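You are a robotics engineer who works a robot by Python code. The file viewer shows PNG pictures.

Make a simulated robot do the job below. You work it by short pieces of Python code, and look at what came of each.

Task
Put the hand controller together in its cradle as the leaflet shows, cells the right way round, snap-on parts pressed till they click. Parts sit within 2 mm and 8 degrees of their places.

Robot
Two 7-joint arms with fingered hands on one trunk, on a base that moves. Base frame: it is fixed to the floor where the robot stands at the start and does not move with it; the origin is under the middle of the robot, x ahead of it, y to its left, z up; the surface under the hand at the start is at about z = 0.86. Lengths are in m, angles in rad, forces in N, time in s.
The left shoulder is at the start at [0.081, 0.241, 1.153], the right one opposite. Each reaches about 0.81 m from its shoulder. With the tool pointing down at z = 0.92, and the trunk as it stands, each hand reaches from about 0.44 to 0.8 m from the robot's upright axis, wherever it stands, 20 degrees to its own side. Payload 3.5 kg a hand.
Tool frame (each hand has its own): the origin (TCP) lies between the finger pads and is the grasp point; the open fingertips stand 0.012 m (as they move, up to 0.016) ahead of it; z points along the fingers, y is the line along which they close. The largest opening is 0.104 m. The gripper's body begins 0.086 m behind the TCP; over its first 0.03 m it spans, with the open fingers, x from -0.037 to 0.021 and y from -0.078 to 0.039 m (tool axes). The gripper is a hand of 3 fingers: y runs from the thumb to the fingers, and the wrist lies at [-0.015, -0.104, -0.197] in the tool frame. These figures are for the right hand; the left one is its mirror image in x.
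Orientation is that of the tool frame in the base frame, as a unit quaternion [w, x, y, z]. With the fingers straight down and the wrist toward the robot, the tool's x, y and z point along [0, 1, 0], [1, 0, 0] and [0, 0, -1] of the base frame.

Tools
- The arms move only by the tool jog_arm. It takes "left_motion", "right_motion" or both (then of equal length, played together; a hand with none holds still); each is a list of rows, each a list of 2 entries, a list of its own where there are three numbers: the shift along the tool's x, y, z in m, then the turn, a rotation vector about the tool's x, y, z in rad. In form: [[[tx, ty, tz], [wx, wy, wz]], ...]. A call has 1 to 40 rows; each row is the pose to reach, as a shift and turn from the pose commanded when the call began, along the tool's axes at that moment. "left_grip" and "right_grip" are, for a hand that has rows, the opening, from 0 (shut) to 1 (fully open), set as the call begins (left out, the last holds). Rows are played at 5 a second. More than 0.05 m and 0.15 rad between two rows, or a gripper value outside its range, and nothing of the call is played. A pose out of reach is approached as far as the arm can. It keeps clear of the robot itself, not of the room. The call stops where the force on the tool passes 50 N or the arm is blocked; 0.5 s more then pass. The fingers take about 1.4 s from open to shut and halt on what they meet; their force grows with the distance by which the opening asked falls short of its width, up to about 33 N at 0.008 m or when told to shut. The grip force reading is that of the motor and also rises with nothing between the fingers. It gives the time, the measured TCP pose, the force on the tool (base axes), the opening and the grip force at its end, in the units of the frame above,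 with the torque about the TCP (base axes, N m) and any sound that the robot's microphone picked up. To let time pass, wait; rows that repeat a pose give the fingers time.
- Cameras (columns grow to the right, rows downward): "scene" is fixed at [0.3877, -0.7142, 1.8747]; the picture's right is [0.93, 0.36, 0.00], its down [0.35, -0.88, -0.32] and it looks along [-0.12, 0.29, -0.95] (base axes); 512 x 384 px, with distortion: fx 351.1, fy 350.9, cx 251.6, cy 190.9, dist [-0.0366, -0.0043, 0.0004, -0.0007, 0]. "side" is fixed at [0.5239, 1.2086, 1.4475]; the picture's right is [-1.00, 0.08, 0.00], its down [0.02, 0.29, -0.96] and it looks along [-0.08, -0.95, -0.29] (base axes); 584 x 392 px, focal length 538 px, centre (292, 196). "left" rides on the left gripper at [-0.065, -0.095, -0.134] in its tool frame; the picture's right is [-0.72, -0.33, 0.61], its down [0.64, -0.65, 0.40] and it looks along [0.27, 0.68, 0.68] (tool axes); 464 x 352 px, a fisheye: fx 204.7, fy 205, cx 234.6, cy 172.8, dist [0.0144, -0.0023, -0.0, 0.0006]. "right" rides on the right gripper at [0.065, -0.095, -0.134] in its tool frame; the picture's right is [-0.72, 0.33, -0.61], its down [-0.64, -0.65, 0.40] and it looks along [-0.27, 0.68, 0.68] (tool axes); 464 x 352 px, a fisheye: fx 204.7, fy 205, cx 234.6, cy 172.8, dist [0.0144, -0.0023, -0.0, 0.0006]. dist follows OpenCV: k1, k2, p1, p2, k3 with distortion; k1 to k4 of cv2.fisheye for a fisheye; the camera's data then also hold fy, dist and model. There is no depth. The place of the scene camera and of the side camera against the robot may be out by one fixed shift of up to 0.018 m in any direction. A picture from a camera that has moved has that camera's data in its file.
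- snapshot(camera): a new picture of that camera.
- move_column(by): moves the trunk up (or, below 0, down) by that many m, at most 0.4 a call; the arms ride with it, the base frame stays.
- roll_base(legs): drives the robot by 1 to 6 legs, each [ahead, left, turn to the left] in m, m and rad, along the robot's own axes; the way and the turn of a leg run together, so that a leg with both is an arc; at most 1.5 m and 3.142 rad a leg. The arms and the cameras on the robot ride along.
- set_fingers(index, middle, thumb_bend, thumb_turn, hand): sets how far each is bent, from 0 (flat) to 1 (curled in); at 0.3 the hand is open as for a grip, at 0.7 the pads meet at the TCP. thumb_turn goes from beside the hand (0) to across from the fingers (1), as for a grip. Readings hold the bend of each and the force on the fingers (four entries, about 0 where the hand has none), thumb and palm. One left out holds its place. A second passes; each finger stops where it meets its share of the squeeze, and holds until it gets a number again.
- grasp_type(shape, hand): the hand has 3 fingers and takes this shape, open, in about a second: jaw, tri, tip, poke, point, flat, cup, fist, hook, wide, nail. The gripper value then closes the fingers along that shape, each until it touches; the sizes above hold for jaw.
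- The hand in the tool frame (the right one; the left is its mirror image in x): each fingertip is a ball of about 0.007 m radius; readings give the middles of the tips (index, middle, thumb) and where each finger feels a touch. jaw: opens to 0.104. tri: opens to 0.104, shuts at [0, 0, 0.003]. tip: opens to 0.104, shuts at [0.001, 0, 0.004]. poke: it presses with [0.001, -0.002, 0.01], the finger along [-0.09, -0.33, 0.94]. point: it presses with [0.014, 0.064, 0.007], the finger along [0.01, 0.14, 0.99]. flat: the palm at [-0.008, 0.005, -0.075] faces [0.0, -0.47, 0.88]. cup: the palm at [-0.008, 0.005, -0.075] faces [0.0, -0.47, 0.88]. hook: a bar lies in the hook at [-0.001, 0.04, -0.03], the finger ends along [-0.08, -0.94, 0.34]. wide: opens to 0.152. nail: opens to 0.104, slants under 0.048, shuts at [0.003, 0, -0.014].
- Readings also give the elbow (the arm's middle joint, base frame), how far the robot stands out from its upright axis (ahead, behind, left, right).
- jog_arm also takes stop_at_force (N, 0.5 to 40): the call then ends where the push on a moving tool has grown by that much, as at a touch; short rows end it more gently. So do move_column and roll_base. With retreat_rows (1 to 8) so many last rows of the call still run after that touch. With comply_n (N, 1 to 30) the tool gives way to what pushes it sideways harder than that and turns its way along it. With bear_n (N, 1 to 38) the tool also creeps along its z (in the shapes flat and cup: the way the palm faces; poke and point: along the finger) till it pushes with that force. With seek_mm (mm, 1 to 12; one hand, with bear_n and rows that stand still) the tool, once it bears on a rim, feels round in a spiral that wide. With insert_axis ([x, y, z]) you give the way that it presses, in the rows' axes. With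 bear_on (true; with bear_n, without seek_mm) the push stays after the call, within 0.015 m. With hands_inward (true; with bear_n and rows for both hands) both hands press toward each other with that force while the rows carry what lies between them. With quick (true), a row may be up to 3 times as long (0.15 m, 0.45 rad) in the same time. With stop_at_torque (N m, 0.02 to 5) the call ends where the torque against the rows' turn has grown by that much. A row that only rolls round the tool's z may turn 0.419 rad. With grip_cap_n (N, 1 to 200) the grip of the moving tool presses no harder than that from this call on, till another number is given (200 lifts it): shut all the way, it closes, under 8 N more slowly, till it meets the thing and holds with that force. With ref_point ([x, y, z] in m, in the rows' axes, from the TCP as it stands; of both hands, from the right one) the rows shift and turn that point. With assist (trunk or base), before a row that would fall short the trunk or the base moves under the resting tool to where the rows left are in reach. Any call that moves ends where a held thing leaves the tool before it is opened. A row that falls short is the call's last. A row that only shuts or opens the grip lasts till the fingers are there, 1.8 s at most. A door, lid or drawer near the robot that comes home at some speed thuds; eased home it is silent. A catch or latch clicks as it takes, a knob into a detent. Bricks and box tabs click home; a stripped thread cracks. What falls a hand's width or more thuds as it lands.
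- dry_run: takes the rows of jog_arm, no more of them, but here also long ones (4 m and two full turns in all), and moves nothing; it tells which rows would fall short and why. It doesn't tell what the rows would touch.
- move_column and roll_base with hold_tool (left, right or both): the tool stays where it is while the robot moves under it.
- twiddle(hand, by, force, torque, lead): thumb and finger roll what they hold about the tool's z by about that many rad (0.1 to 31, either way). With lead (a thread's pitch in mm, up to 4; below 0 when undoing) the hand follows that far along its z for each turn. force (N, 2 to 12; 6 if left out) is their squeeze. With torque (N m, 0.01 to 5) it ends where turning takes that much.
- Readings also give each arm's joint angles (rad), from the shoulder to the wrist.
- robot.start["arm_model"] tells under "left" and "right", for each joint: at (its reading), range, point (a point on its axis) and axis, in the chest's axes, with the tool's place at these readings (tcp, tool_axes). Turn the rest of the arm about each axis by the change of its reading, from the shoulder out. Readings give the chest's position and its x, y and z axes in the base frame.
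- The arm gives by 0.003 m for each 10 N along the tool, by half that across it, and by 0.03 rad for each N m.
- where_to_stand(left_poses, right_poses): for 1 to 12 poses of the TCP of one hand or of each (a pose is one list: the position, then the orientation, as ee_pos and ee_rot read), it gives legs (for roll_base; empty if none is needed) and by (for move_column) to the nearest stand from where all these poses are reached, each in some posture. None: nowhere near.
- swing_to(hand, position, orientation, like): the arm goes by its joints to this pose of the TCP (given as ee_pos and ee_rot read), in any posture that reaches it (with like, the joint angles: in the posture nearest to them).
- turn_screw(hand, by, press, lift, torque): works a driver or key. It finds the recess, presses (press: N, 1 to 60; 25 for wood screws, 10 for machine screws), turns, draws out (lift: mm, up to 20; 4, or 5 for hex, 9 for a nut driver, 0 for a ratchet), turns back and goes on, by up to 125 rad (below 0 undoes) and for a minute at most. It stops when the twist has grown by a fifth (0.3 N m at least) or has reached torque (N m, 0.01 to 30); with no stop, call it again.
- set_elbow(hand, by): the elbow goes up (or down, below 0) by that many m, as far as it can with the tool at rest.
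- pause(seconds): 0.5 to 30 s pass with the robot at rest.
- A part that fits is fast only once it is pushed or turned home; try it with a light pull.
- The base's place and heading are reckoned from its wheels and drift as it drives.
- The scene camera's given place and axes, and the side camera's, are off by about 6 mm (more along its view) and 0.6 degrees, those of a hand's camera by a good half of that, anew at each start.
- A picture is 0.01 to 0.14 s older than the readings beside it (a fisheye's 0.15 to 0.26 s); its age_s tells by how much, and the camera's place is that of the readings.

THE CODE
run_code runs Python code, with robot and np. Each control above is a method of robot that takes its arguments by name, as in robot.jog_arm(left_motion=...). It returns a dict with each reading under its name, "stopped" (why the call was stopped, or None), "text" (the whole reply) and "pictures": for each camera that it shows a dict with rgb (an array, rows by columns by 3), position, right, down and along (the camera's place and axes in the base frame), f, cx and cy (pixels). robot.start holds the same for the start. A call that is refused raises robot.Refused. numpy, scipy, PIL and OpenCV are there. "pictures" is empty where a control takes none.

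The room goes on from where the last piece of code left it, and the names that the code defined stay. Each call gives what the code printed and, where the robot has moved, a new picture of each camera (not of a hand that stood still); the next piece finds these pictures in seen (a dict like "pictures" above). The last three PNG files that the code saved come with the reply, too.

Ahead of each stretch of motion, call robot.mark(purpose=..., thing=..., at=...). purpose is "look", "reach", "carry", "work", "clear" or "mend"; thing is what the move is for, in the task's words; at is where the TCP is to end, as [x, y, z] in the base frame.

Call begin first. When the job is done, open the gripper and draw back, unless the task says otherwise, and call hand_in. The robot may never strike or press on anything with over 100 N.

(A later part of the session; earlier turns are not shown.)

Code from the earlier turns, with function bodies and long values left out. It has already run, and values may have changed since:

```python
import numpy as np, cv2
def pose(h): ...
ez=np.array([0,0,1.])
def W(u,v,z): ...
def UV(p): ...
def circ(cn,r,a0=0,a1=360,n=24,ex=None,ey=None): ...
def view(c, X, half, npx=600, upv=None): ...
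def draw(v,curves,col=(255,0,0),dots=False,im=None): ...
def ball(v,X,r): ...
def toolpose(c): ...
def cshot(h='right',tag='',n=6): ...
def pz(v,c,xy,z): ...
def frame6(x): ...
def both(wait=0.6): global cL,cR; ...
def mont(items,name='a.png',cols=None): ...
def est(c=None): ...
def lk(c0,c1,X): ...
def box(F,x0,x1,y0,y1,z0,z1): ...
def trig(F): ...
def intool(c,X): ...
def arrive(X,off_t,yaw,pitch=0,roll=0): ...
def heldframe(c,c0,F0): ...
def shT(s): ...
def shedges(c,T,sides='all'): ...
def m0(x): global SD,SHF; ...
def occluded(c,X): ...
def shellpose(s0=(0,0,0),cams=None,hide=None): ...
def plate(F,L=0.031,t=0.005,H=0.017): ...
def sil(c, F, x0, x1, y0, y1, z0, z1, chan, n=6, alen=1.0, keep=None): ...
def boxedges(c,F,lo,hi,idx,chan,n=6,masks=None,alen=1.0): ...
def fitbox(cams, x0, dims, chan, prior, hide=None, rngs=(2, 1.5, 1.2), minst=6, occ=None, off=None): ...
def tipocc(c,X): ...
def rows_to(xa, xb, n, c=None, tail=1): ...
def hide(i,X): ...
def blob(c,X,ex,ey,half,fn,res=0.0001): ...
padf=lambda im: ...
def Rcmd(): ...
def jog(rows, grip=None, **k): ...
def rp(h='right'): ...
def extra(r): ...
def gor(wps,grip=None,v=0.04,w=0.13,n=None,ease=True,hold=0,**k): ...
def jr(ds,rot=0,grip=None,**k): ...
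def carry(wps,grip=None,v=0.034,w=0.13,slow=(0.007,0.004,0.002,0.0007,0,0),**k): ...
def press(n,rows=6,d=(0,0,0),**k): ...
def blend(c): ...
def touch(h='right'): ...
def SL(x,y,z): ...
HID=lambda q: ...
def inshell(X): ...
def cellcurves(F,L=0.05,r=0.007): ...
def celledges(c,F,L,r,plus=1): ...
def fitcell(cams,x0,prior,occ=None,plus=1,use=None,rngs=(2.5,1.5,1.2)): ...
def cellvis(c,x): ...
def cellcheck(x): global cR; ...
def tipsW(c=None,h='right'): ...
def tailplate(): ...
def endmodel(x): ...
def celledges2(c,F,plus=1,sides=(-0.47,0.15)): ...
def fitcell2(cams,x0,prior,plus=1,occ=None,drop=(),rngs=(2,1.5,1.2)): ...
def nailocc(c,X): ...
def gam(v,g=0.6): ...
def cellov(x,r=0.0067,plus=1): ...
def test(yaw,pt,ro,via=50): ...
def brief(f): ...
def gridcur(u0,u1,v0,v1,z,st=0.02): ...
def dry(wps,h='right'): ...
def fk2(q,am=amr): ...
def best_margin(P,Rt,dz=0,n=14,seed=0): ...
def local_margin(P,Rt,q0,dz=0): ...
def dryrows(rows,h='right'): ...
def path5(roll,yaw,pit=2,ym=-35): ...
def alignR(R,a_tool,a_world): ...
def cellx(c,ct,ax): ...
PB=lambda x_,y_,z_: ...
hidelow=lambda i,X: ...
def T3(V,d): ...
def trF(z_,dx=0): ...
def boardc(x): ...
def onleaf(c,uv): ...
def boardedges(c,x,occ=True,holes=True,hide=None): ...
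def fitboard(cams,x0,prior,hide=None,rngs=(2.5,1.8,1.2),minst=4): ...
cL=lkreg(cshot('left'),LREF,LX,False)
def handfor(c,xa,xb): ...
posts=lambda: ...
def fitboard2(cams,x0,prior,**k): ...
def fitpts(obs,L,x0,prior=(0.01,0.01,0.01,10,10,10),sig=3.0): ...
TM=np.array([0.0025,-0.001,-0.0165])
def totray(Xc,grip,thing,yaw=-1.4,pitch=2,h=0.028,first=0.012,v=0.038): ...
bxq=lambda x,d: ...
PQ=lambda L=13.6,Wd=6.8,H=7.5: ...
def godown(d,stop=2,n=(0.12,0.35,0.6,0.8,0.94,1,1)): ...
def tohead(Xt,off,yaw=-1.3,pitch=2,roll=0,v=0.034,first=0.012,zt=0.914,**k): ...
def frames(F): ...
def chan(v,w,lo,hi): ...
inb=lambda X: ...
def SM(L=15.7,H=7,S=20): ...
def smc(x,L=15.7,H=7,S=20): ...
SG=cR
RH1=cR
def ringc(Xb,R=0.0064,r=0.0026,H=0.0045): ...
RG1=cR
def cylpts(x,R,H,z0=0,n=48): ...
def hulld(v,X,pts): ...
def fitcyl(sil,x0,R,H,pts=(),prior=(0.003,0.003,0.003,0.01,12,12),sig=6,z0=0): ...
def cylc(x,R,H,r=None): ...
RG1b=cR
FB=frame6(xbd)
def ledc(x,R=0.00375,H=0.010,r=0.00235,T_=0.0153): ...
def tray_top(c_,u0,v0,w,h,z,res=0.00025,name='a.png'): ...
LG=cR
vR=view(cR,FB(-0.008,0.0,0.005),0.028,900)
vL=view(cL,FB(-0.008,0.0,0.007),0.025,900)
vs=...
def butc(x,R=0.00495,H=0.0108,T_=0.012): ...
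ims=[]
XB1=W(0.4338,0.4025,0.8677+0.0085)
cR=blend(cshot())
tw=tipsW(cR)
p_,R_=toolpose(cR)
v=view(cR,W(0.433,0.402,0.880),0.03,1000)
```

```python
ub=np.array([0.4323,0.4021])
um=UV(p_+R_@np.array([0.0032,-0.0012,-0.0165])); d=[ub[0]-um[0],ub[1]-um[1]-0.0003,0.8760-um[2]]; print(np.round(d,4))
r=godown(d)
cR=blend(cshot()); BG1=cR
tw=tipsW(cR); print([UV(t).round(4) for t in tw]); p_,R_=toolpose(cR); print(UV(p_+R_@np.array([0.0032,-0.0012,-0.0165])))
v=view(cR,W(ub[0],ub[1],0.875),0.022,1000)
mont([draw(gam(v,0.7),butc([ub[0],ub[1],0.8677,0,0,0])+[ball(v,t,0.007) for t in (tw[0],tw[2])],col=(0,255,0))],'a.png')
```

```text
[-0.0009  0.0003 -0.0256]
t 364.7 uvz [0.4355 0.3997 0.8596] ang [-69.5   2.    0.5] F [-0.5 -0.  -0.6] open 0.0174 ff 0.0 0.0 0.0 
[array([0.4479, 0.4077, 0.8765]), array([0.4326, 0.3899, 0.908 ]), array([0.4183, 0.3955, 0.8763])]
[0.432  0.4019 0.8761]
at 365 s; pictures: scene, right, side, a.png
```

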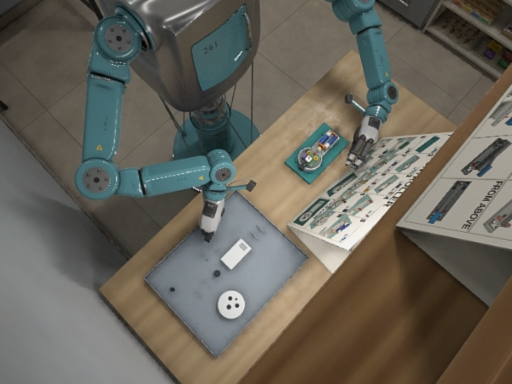

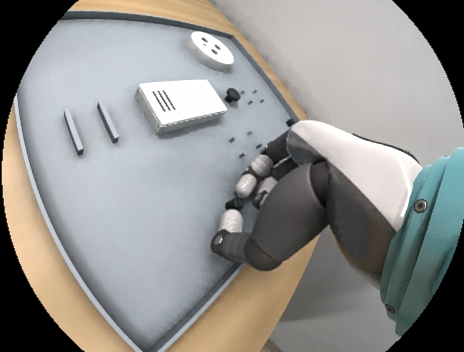

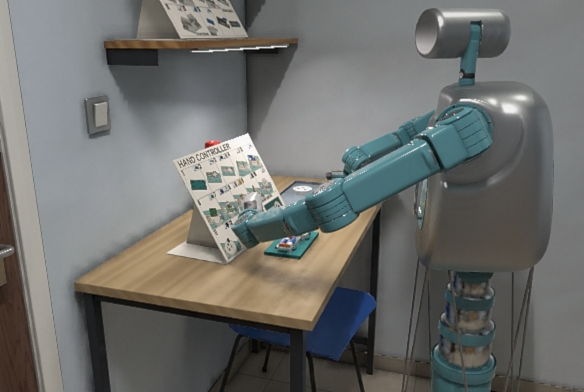

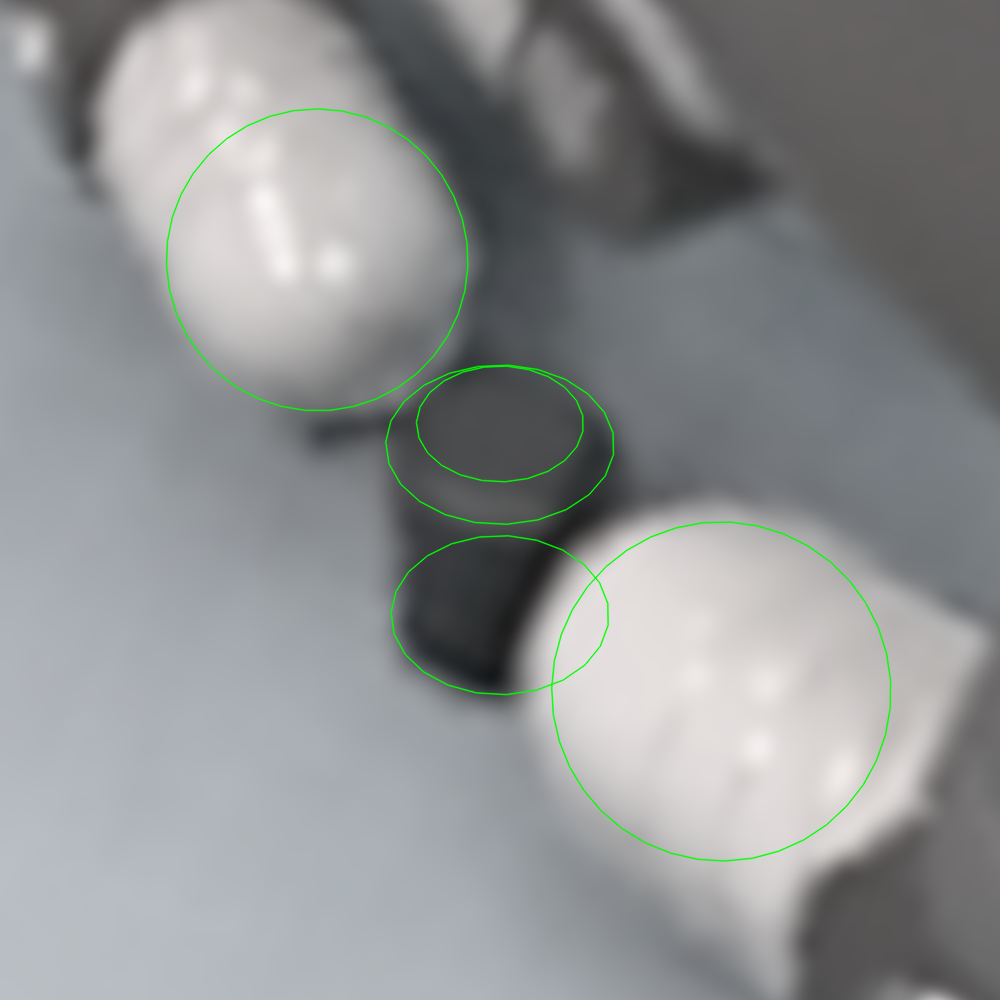

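```python
r=jr([(0,0,0)]*5,grip=0.02,grip_cap_n=5)
touch()
robot.mark(purpose='carry',thing='black button',at=[float(a) for a in FB(-0.0069,-0.0131,-0.003)])
r=jr([(0,0,0.002),(0,0,0.006),(0,0,0.012),(0,0,0.019),(0,0,0.024),(0,0,0.026),(0,0,0.026)])
touch()
cR=blend(cshot()); BG3=cR
p_,R_=toolpose(cR); offb=np.array([0.0030,-0.0015,-0.008]); Xb=p_+R_@offb
v=view(cR,Xb+ez*0.006,0.016,900)
mont([gam(v,0.7),draw(gam(v,0.7),butc([*UV(Xb),0,0,0]),col=(0,255,0))],'a.png',cols=2)
```

```text
t 366.5 uvz [0.4356 0.3995 0.8596] ang [-69.5   2.    0.5] F [0.  0.2 0.1] open 0.0064 ff 3.5 0.0 3.5 
   touch [[0.0034, 0.0044, -0.0134], None, [0.0029, -0.0071, -0.0148]] tips [0.0036, 0.0093, -0.0141] [0.0027, -0.0127, -0.0148] 
t 368.0 uvz [0.4342 0.4004 0.8869] ang [-69.4   2.    0.5] F [-0.6  0.3  0.3] open 0.0064 ff 3.5 0.0 3.6 
   touch [[0.0033, 0.0035, -0.0139], None, [0.0028, -0.0073, -0.0138]] tips [0.0036, 0.0093, -0.0141] [0.0027, -0.0127, -0.0148]
at 368 s; pictures: scene, right, side, a.png
```

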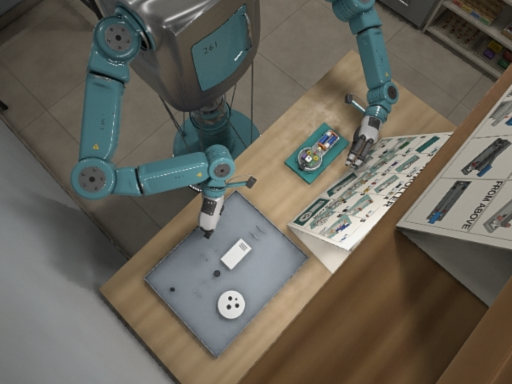

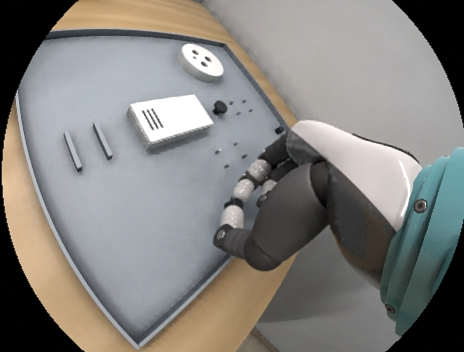

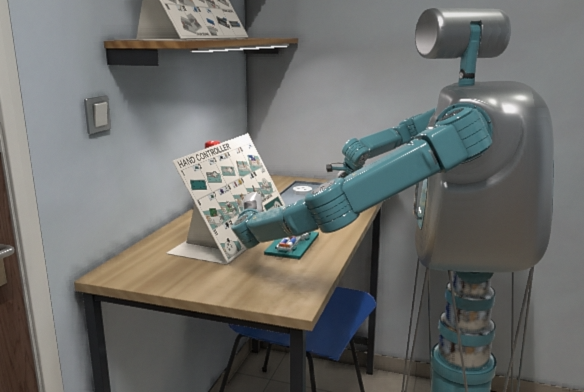

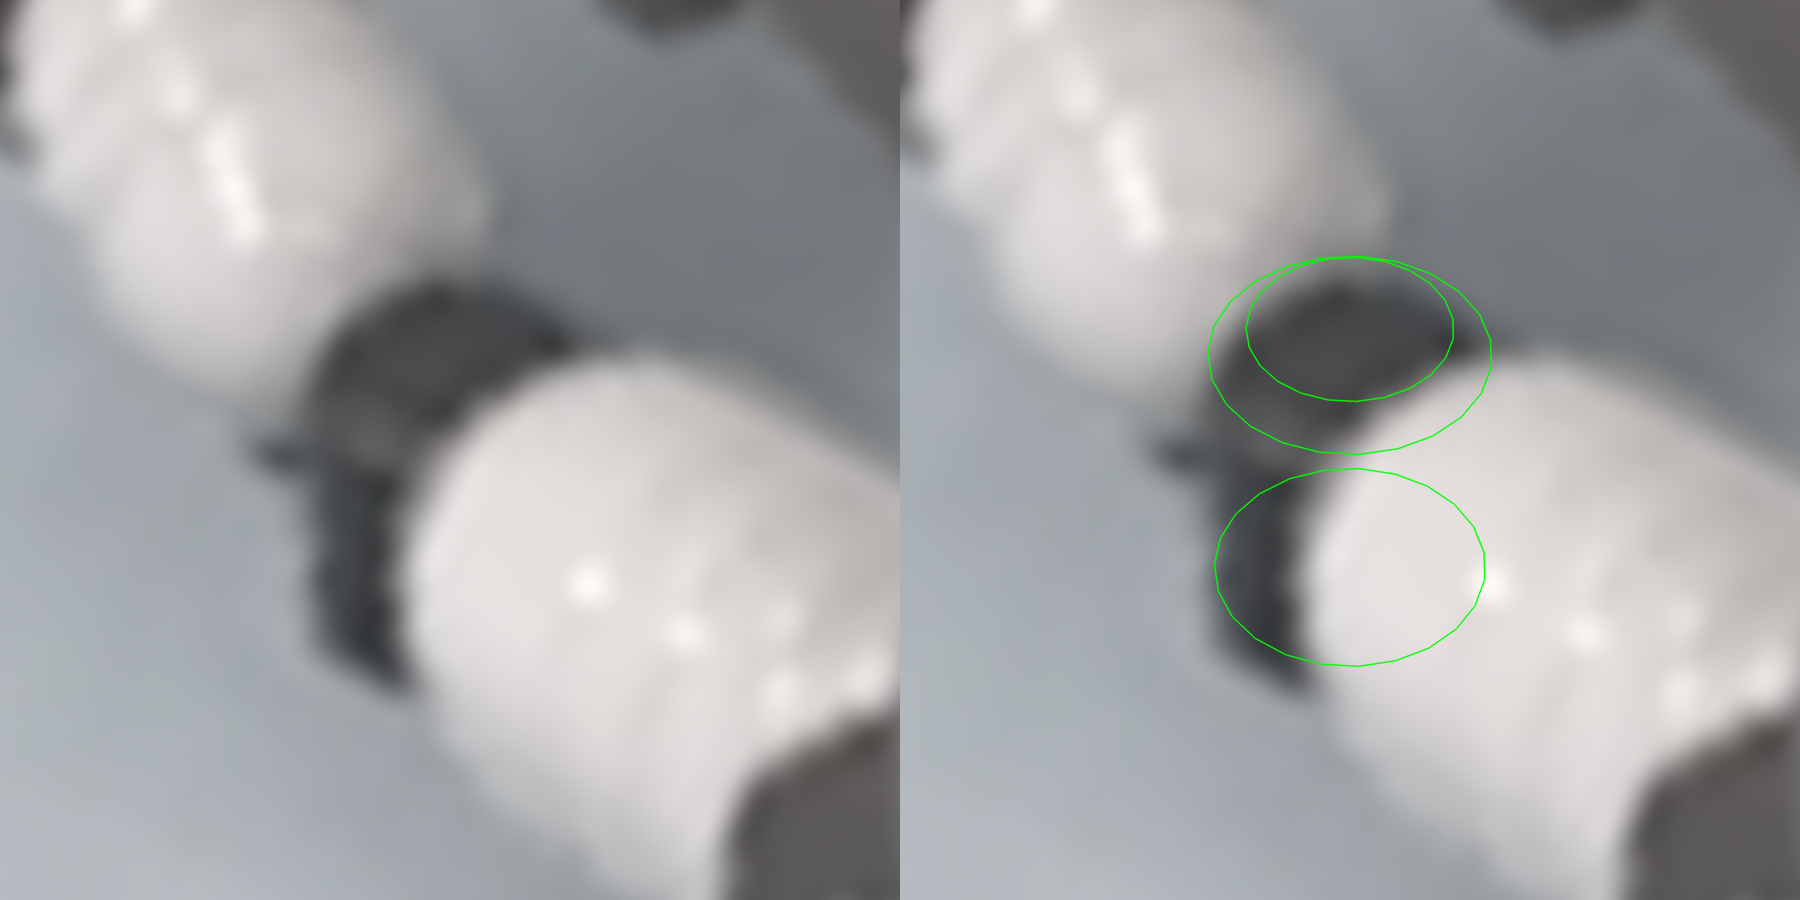

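```python
offb=np.array([0.0033,-0.0018,-0.0075])
r=tohead(FB(-0.0075,-0.0125,0.0135),offb,yaw=-11,pitch=0.8,roll=1.5,first=0.008,v=0.034,zt=0.922)
touch(); both(0)
p_,R_=toolpose(cR); Xb=p_+R_@offb; print(inb(Xb))
vR=view(cR,FB(-0.008,-0.011,0.012),0.02,900); vL=view(cL,FB(-0.0069,-0.011,0.014),0.018,900)
cur=butc([*UV(Xb),0,0,0])+[circ(FB(-0.0069,-0.0131,0.0086),0.0019),circ(FB(-0.0069,-0.0131,0.005),0.0062)]
mont([gam(vR,0.6),gam(vL,0.6),draw(gam(vR,0.6),cur,col=(0,255,0)),draw(gam(vL,0.6),cur,col=(0,255,0))],'a.png',cols=2)
```

```text
t 371.9 uvz [0.0892 0.4594 0.896 ] ang [-11.4  -1.6   1. ] F [ 0.5 -0.4 -0.8] open 0.0063 ff 3.4 0.0 3.5 
   touch [[0.0039, 0.0032, -0.0142], None, [0.0039, -0.0075, -0.0143]] tips [0.0036, 0.0093, -0.0141] [0.0027, -0.0127, -0.0148] 
reg n 52 rms px 0.26 d [-0.8 -0.3 -1.1 -0.3 -0.9 -0.9] tcp [0.0888 0.4594 0.8956]
   reg ang [-11.37  -1.6    0.95] cam [0.0901 0.4601 0.8953]
[ -6.608  -12.2846  13.0885]
at 372 s; pictures: scene, right, side, a.png
```

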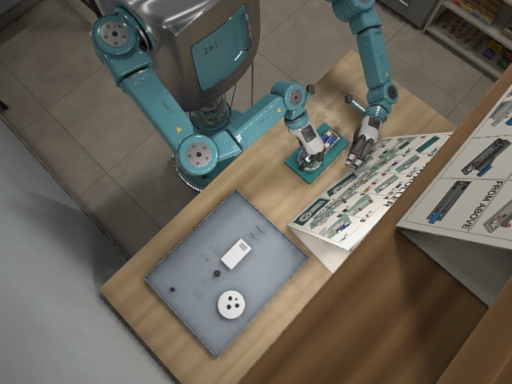

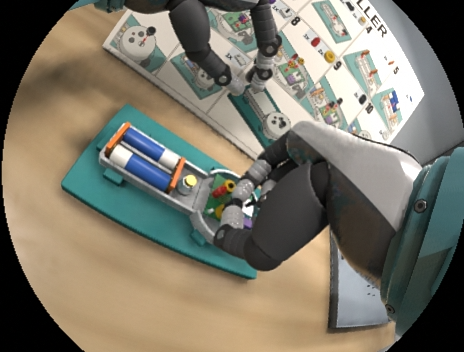

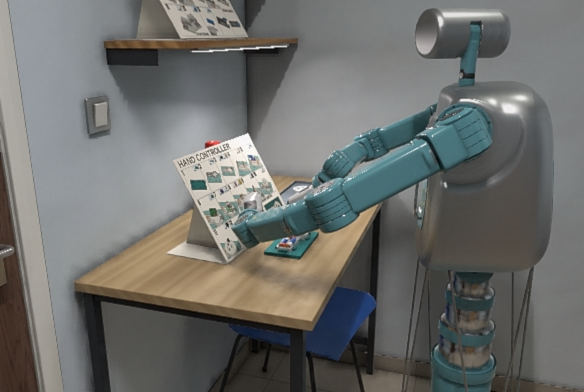

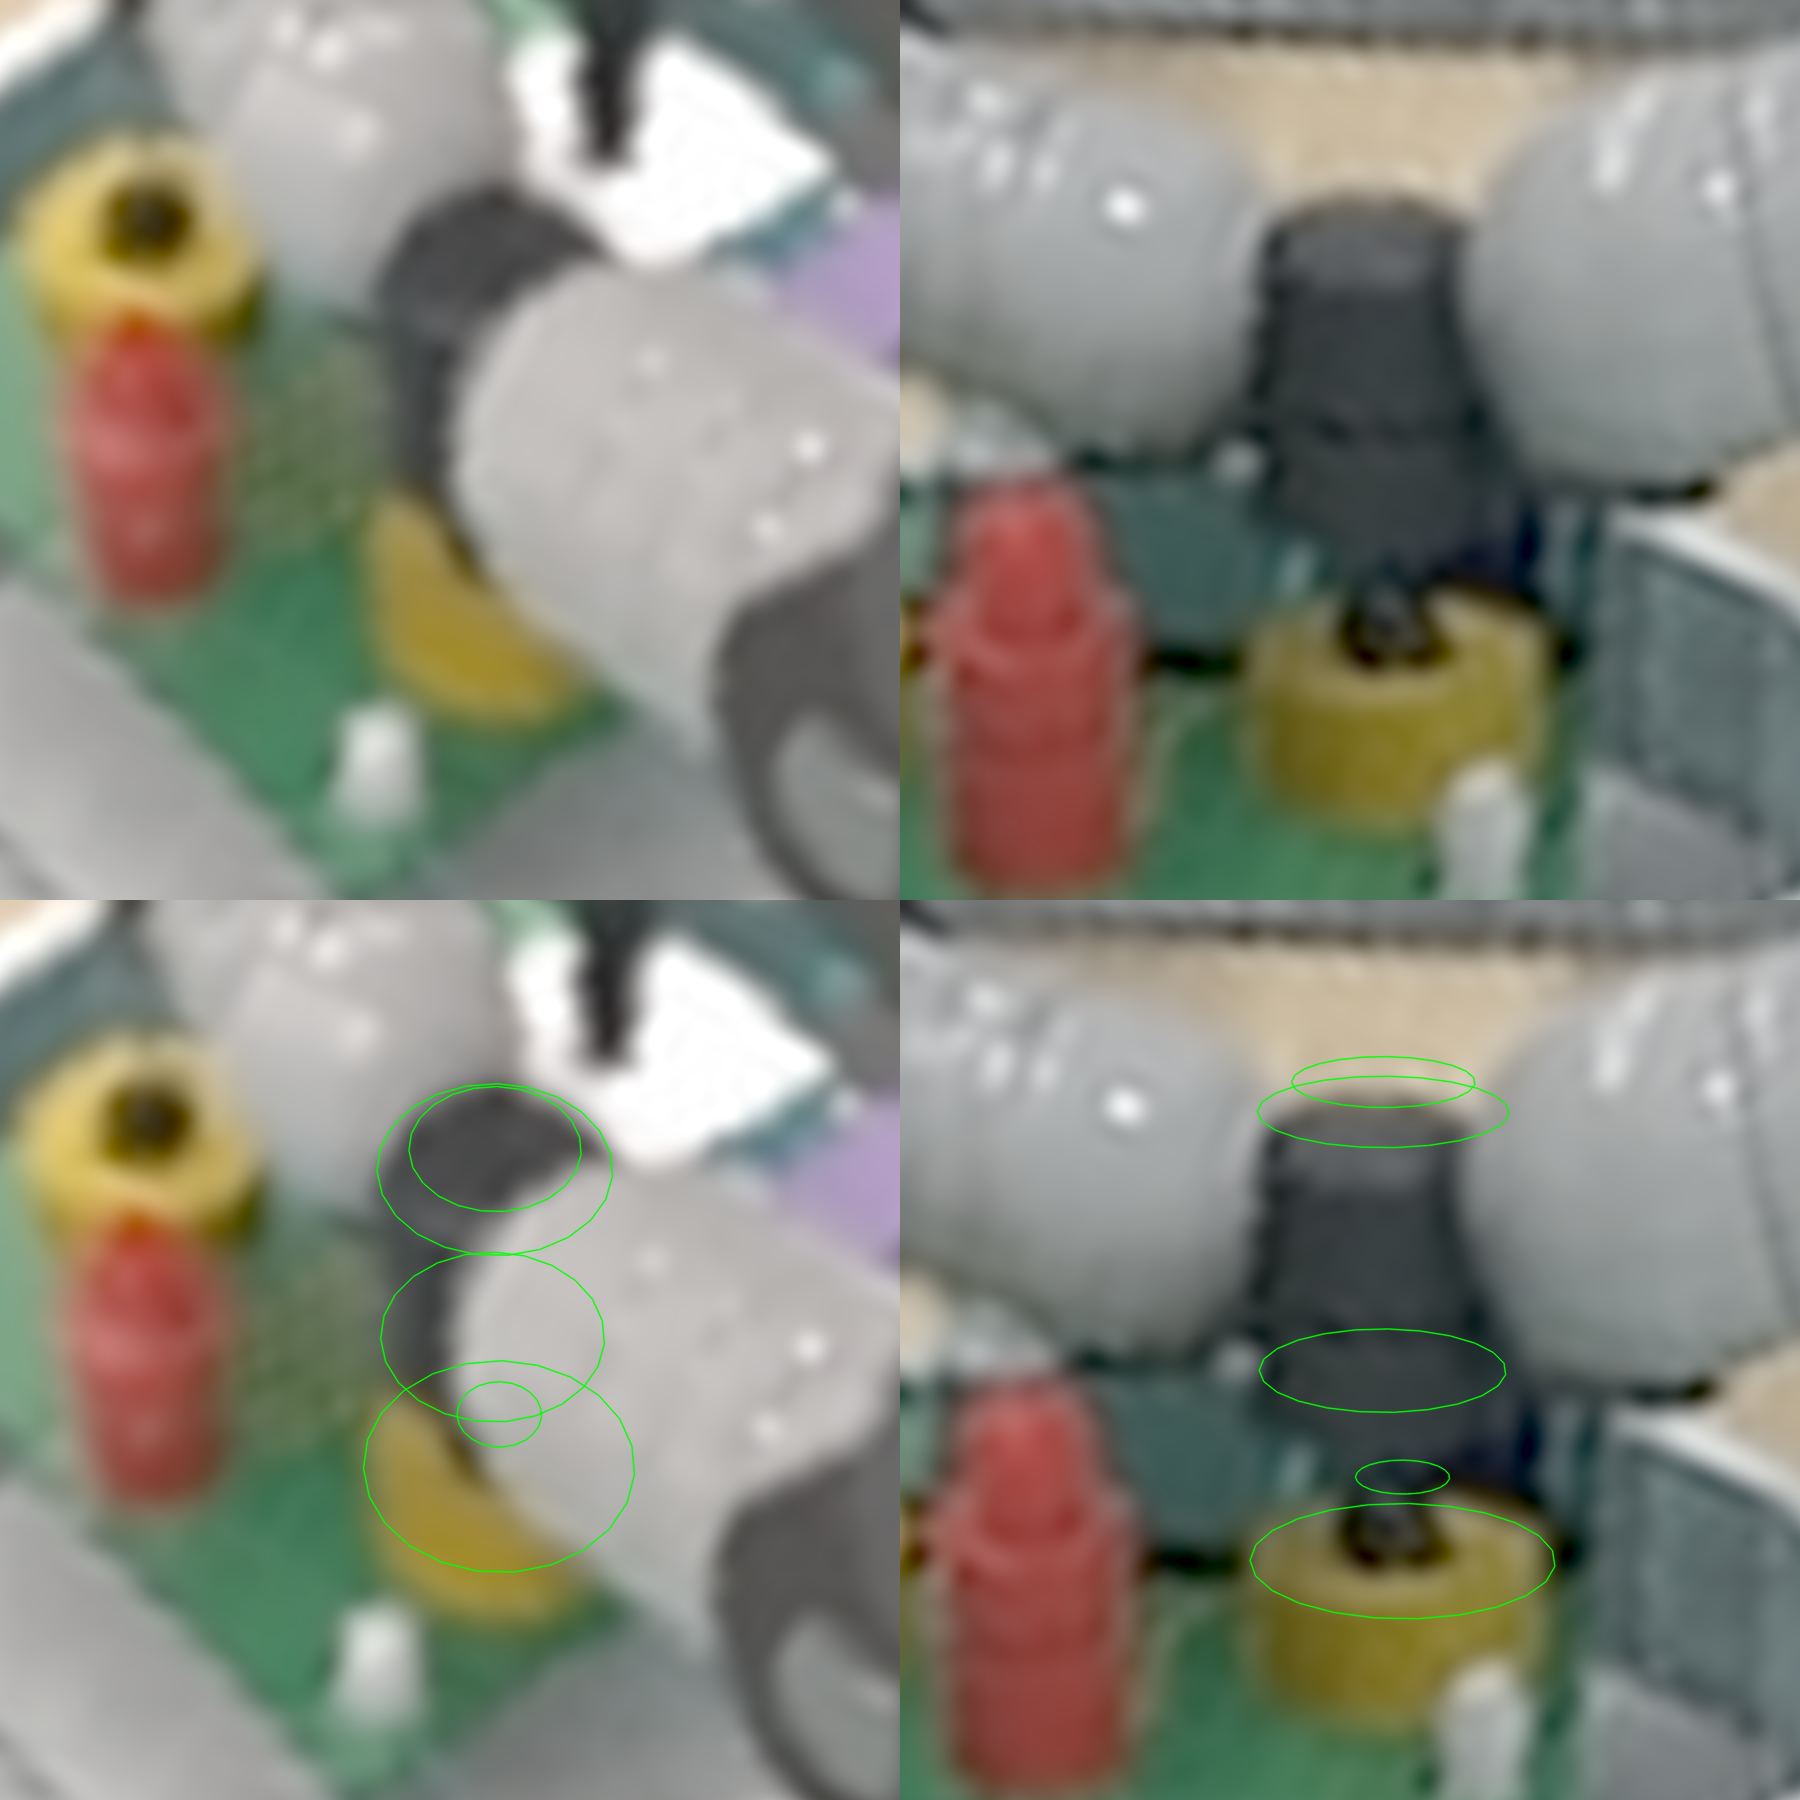

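```python
xb_=fitcyl([(vR,[(378,300),(382,380),(386,460),(408,497),(440,520),(420,218),(495,187),(590,232)]),(vL,[(356,280),(354,380),(357,490),(480,556),(420,546)])],[*UV(Xb-ez*0.0015),0,0,0],0.00495,0.0108,pts=[(vL,(-0.00495,0,0.0108),(478,292)),(vL,(0.0036,0,0.0122),(482,195))],prior=(0.003,0.003,0.003,0.01,4,4))
xg=fitcyl([(vR,[(362,560),(368,640),(420,705),(500,728),(570,705)]),(vL,[(342,660),(345,740),(490,832),(650,650),(648,720)])],[*UV(FB(-0.0069,-0.0131,0)),0,0,0],0.0062,0.005,pts=[(vL,(0,0,0.005),(490,645))],prior=(0.003,0.003,0.0005,0.01,0.3,0.3))
cur=butc(xb_)+cylc(xg,0.0062,0.005)
mont([draw(gam(vR,0.6),cur,col=(0,255,0)),draw(gam(vL,0.6),cur,col=(0,255,0))],'a.png',cols=2)
```

```text
cyl fit [ 0.0862  0.4585  0.9015  0.     -1.7406  0.7063] inb [ -5.9 -11.9  11.3] res [-3, -3, -3, 2, 3, -6, -16, -4, 3, 1, 5, -5, -1, -6, -1, 1, -7]
cyl fit [ 0.0855  0.4577  0.8904  0.     -0.0231 -0.0149] inb [ -6.6 -12.7   0.3] res [-1, 1, 1, -1, 5, 0, 2, -7, -3, -2, 5, 5]
at 372 s; pictures: a.png
```

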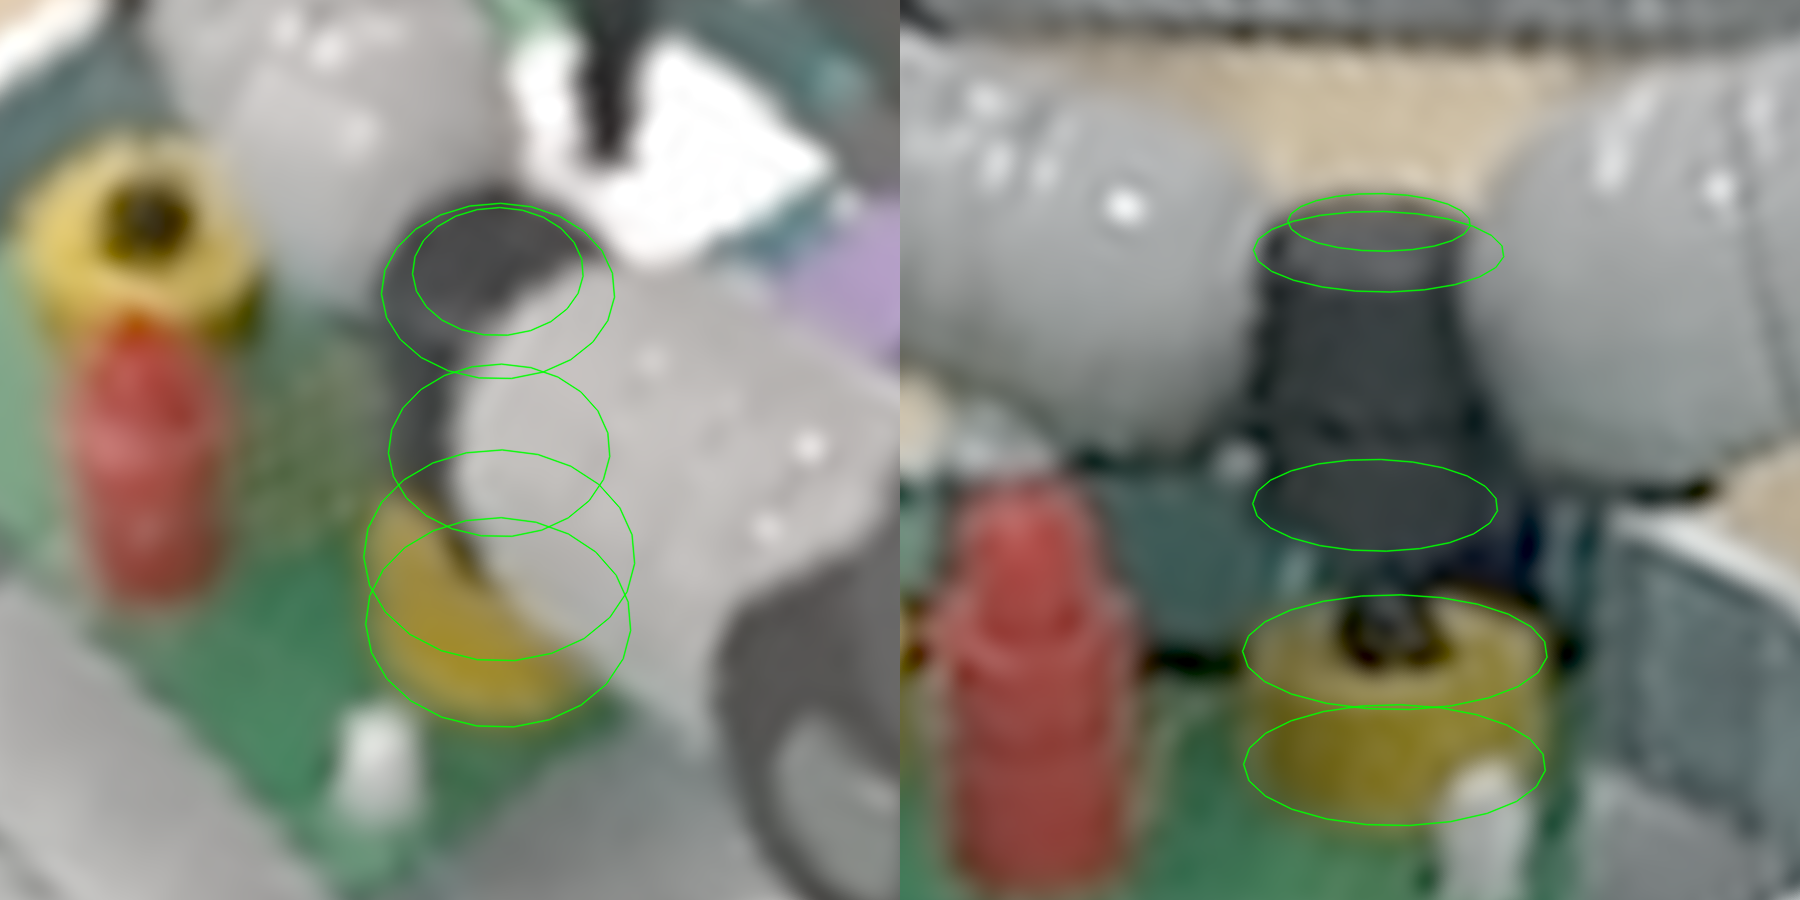

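```python
BC0=cR; xb0=xb_.copy()
r=jr([(-0.0006,-0.0007,-0.0008),(-0.0008,-0.0009,-0.0018),(-0.0008,-0.001,-0.003),(-0.0008,-0.001,-0.0044),(-0.0008,-0.001,-0.0054),(-0.0008,-0.001,-0.0055)],stop_at_force=1.6)
touch(); both(0)
xb_=heldframe(cR,BC0,frame6(xb0)); print(inb(W(*xb_[:3])))
vR=view(cR,FB(-0.008,-0.011,0.010),0.02,900); vL=view(cL,FB(-0.0069,-0.011,0.012),0.018,900)
cur=butc(xb_)+cylc(xg,0.0062,0.005)
mont([gam(vR,0.6),gam(vL,0.6),draw(gam(vR,0.6),cur,col=(0,255,0)),draw(gam(vL,0.6),cur,col=(0,255,0))],'a.png',cols=2)
```

```text
t 373.3 uvz [0.0881 0.4568 0.8893] ang [-11.4  -1.5   1.1] F [-0.4 -0.2  1. ] open 0.0063 ff 3.7 0.0 3.3 
   touch [[0.0032, 0.004, -0.0139], None, [0.0037, -0.0066, -0.0152]] tips [0.0036, 0.0093, -0.0141] [0.0027, -0.0127, -0.0148] 
reg n 50 rms px 0.29 d [-0.7 -0.4  1.  -1.  -0.2  0.5] tcp [0.0882 0.4582 0.8894]
   reg ang [-11.36  -1.61   1.04] cam [0.0885 0.4575 0.8904]
[ -6.5648 -13.1569   5.1389]
at 373 s; pictures: scene, right, side, a.png
```

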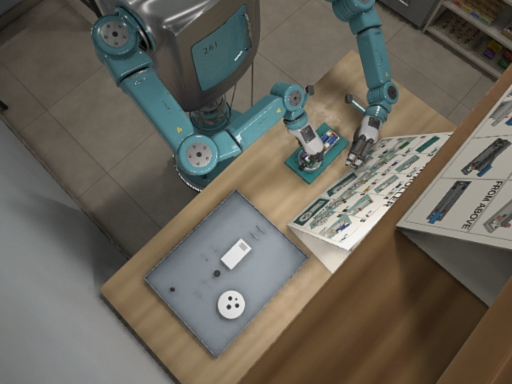

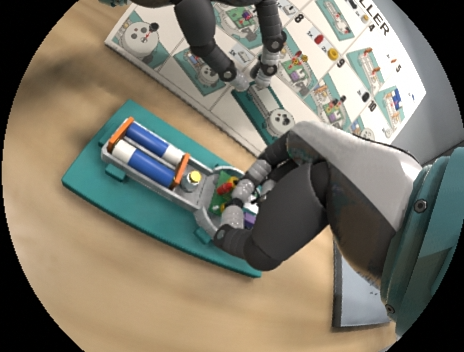

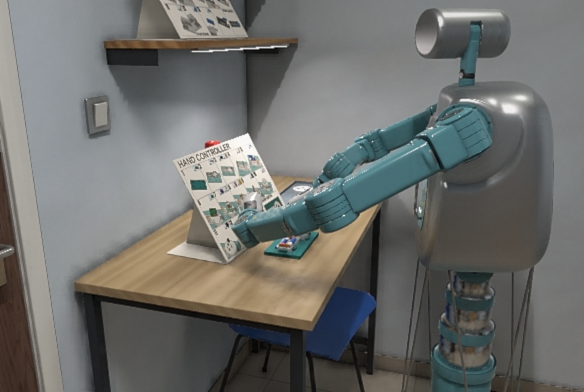

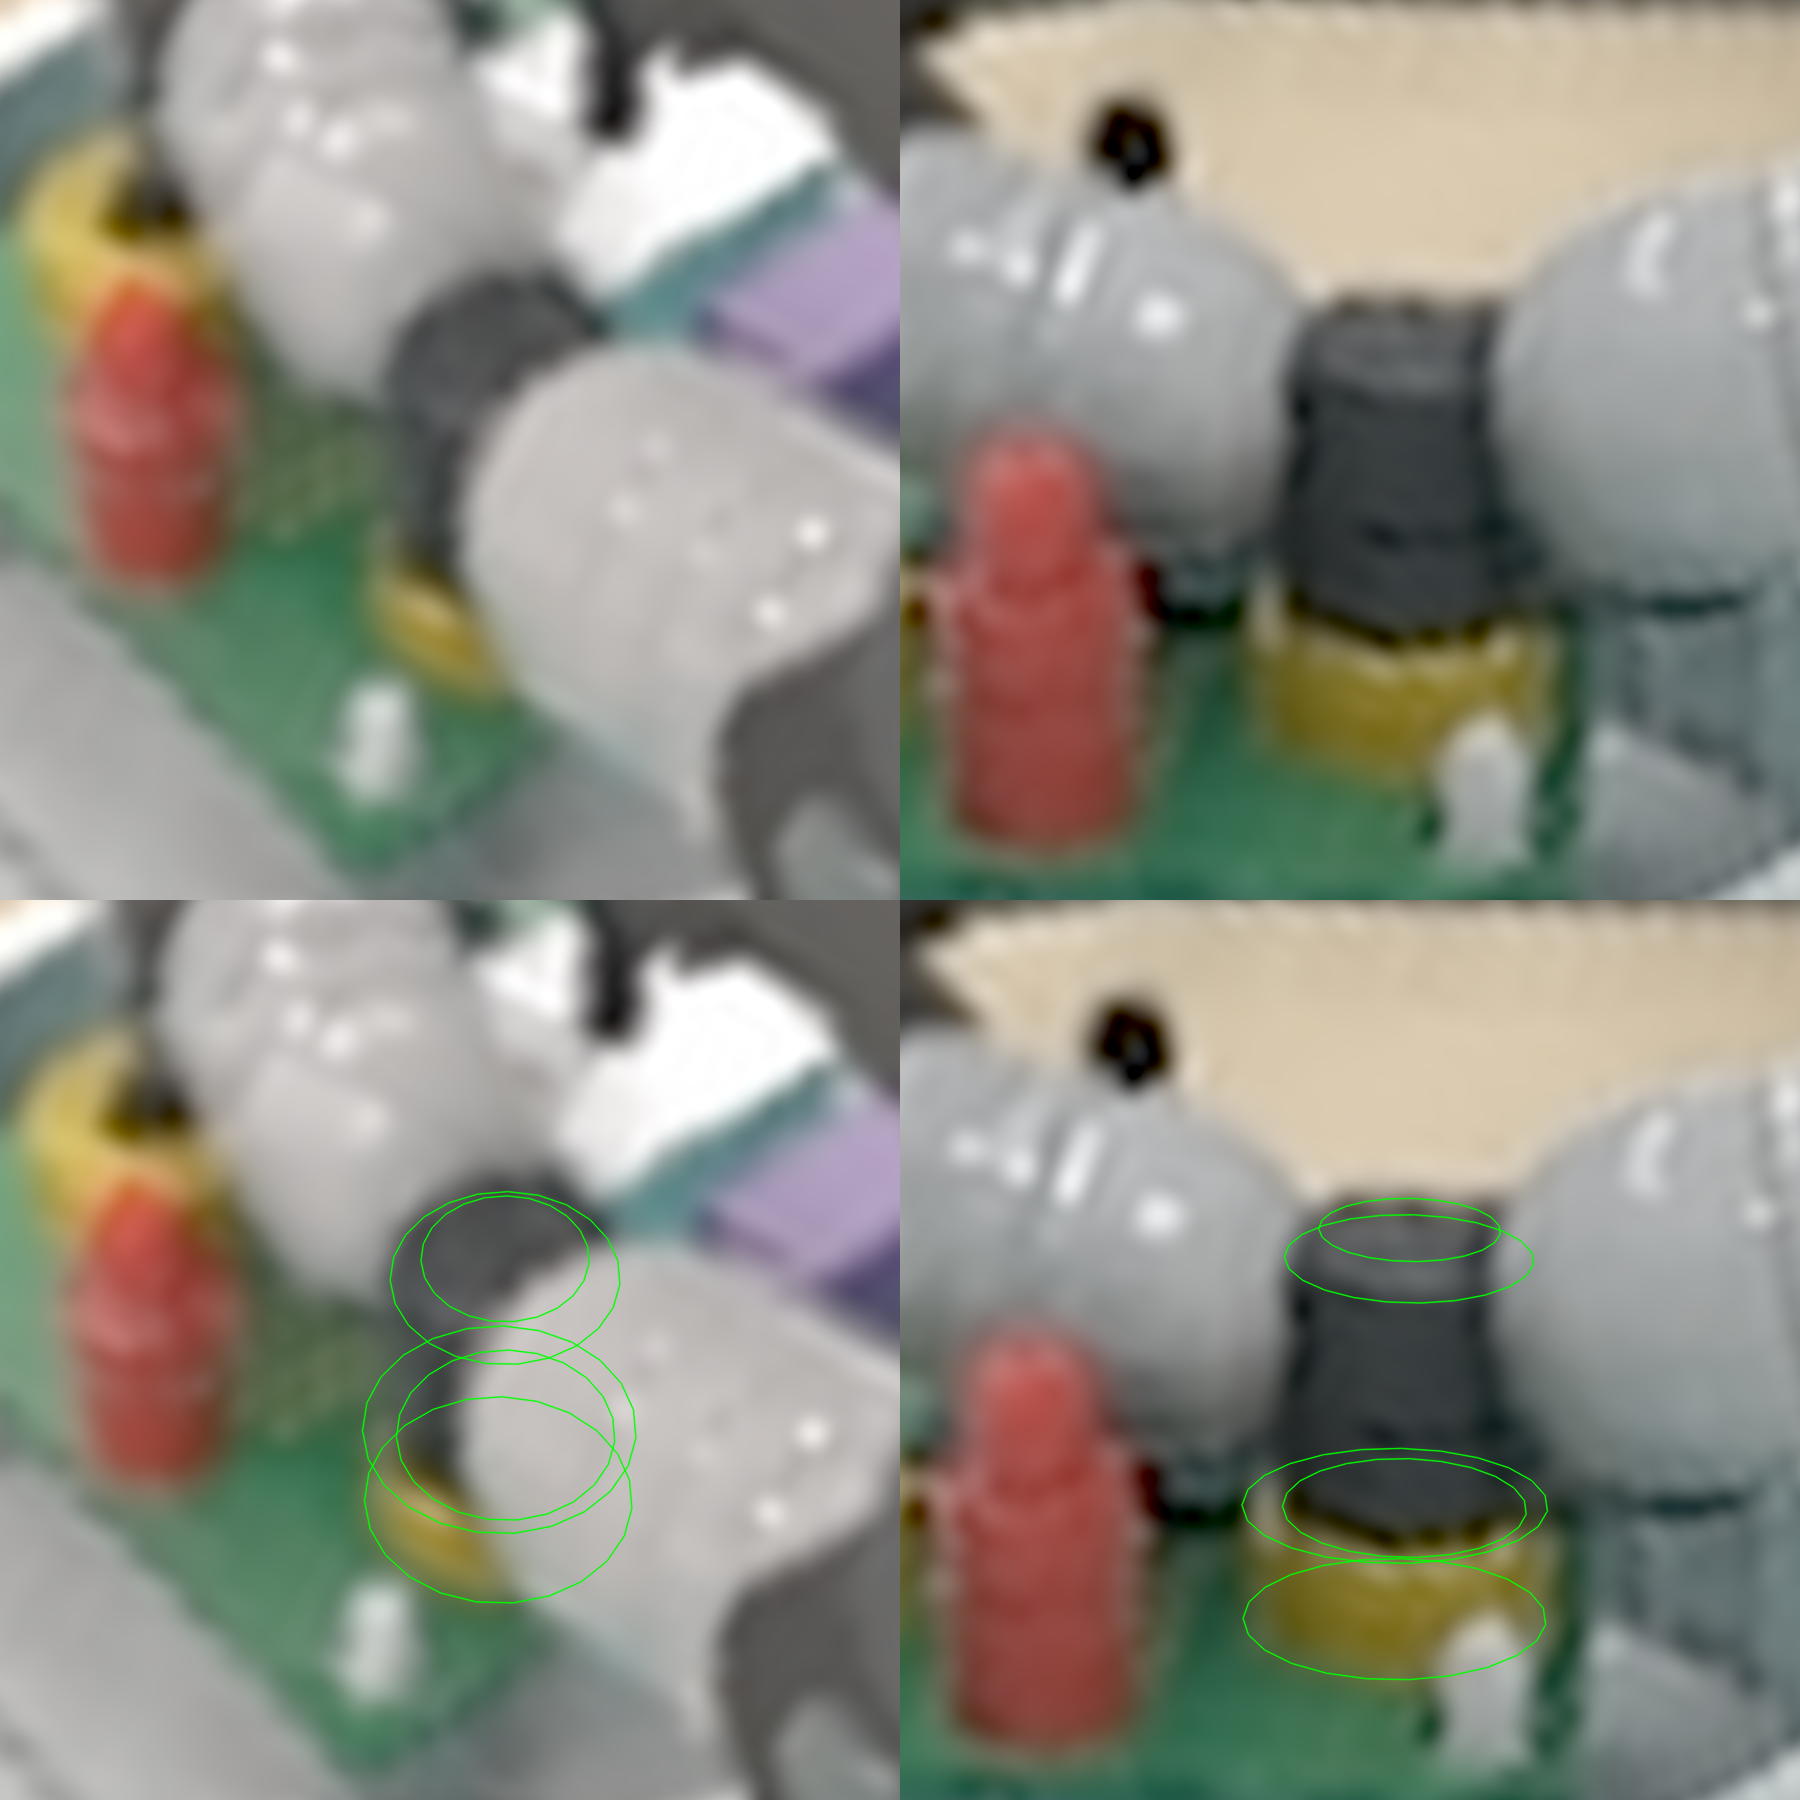

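```python
robot.mark(purpose='work',thing='black button',at=[float(a) for a in pose('right')[0]-ez*0.001])
r=press(7,rows=6)
touch(); both(0)
vR=view(cR,FB(-0.008,-0.011,0.010),0.02,900); vL=view(cL,FB(-0.0069,-0.011,0.012),0.018,900)
cur=butc([*UV(FB(-0.0066,-0.0127,0.0052)),0,0,0])+cylc(xg,0.0062,0.005)
mont([gam(vL,0.6),draw(gam(vL,0.6),cur,col=(0,255,0))],'a.png',cols=2)
```

```text
t 374.8 uvz [0.0873 0.4575 0.8868] ang [-11.3  -1.5   1.1] F [0.2 1.2 4.8] open 0.0073 ff 5.1 0.0 4.8 
   touch [[0.0016, 0.0043, -0.013], None, [0.0032, -0.0064, -0.0162]] tips [0.0036, 0.0093, -0.0141] [0.0028, -0.0129, -0.0161] 
reg n 49 rms px 0.15 d [-0.5 -0.4  1.3 -1.   1.3  0. ] tcp [0.0879 0.458  0.8866]
   reg ang [-11.37  -1.71   1.17] cam [0.0877 0.4571 0.8876]
at 375 s; pictures: scene, right, side, a.png
```

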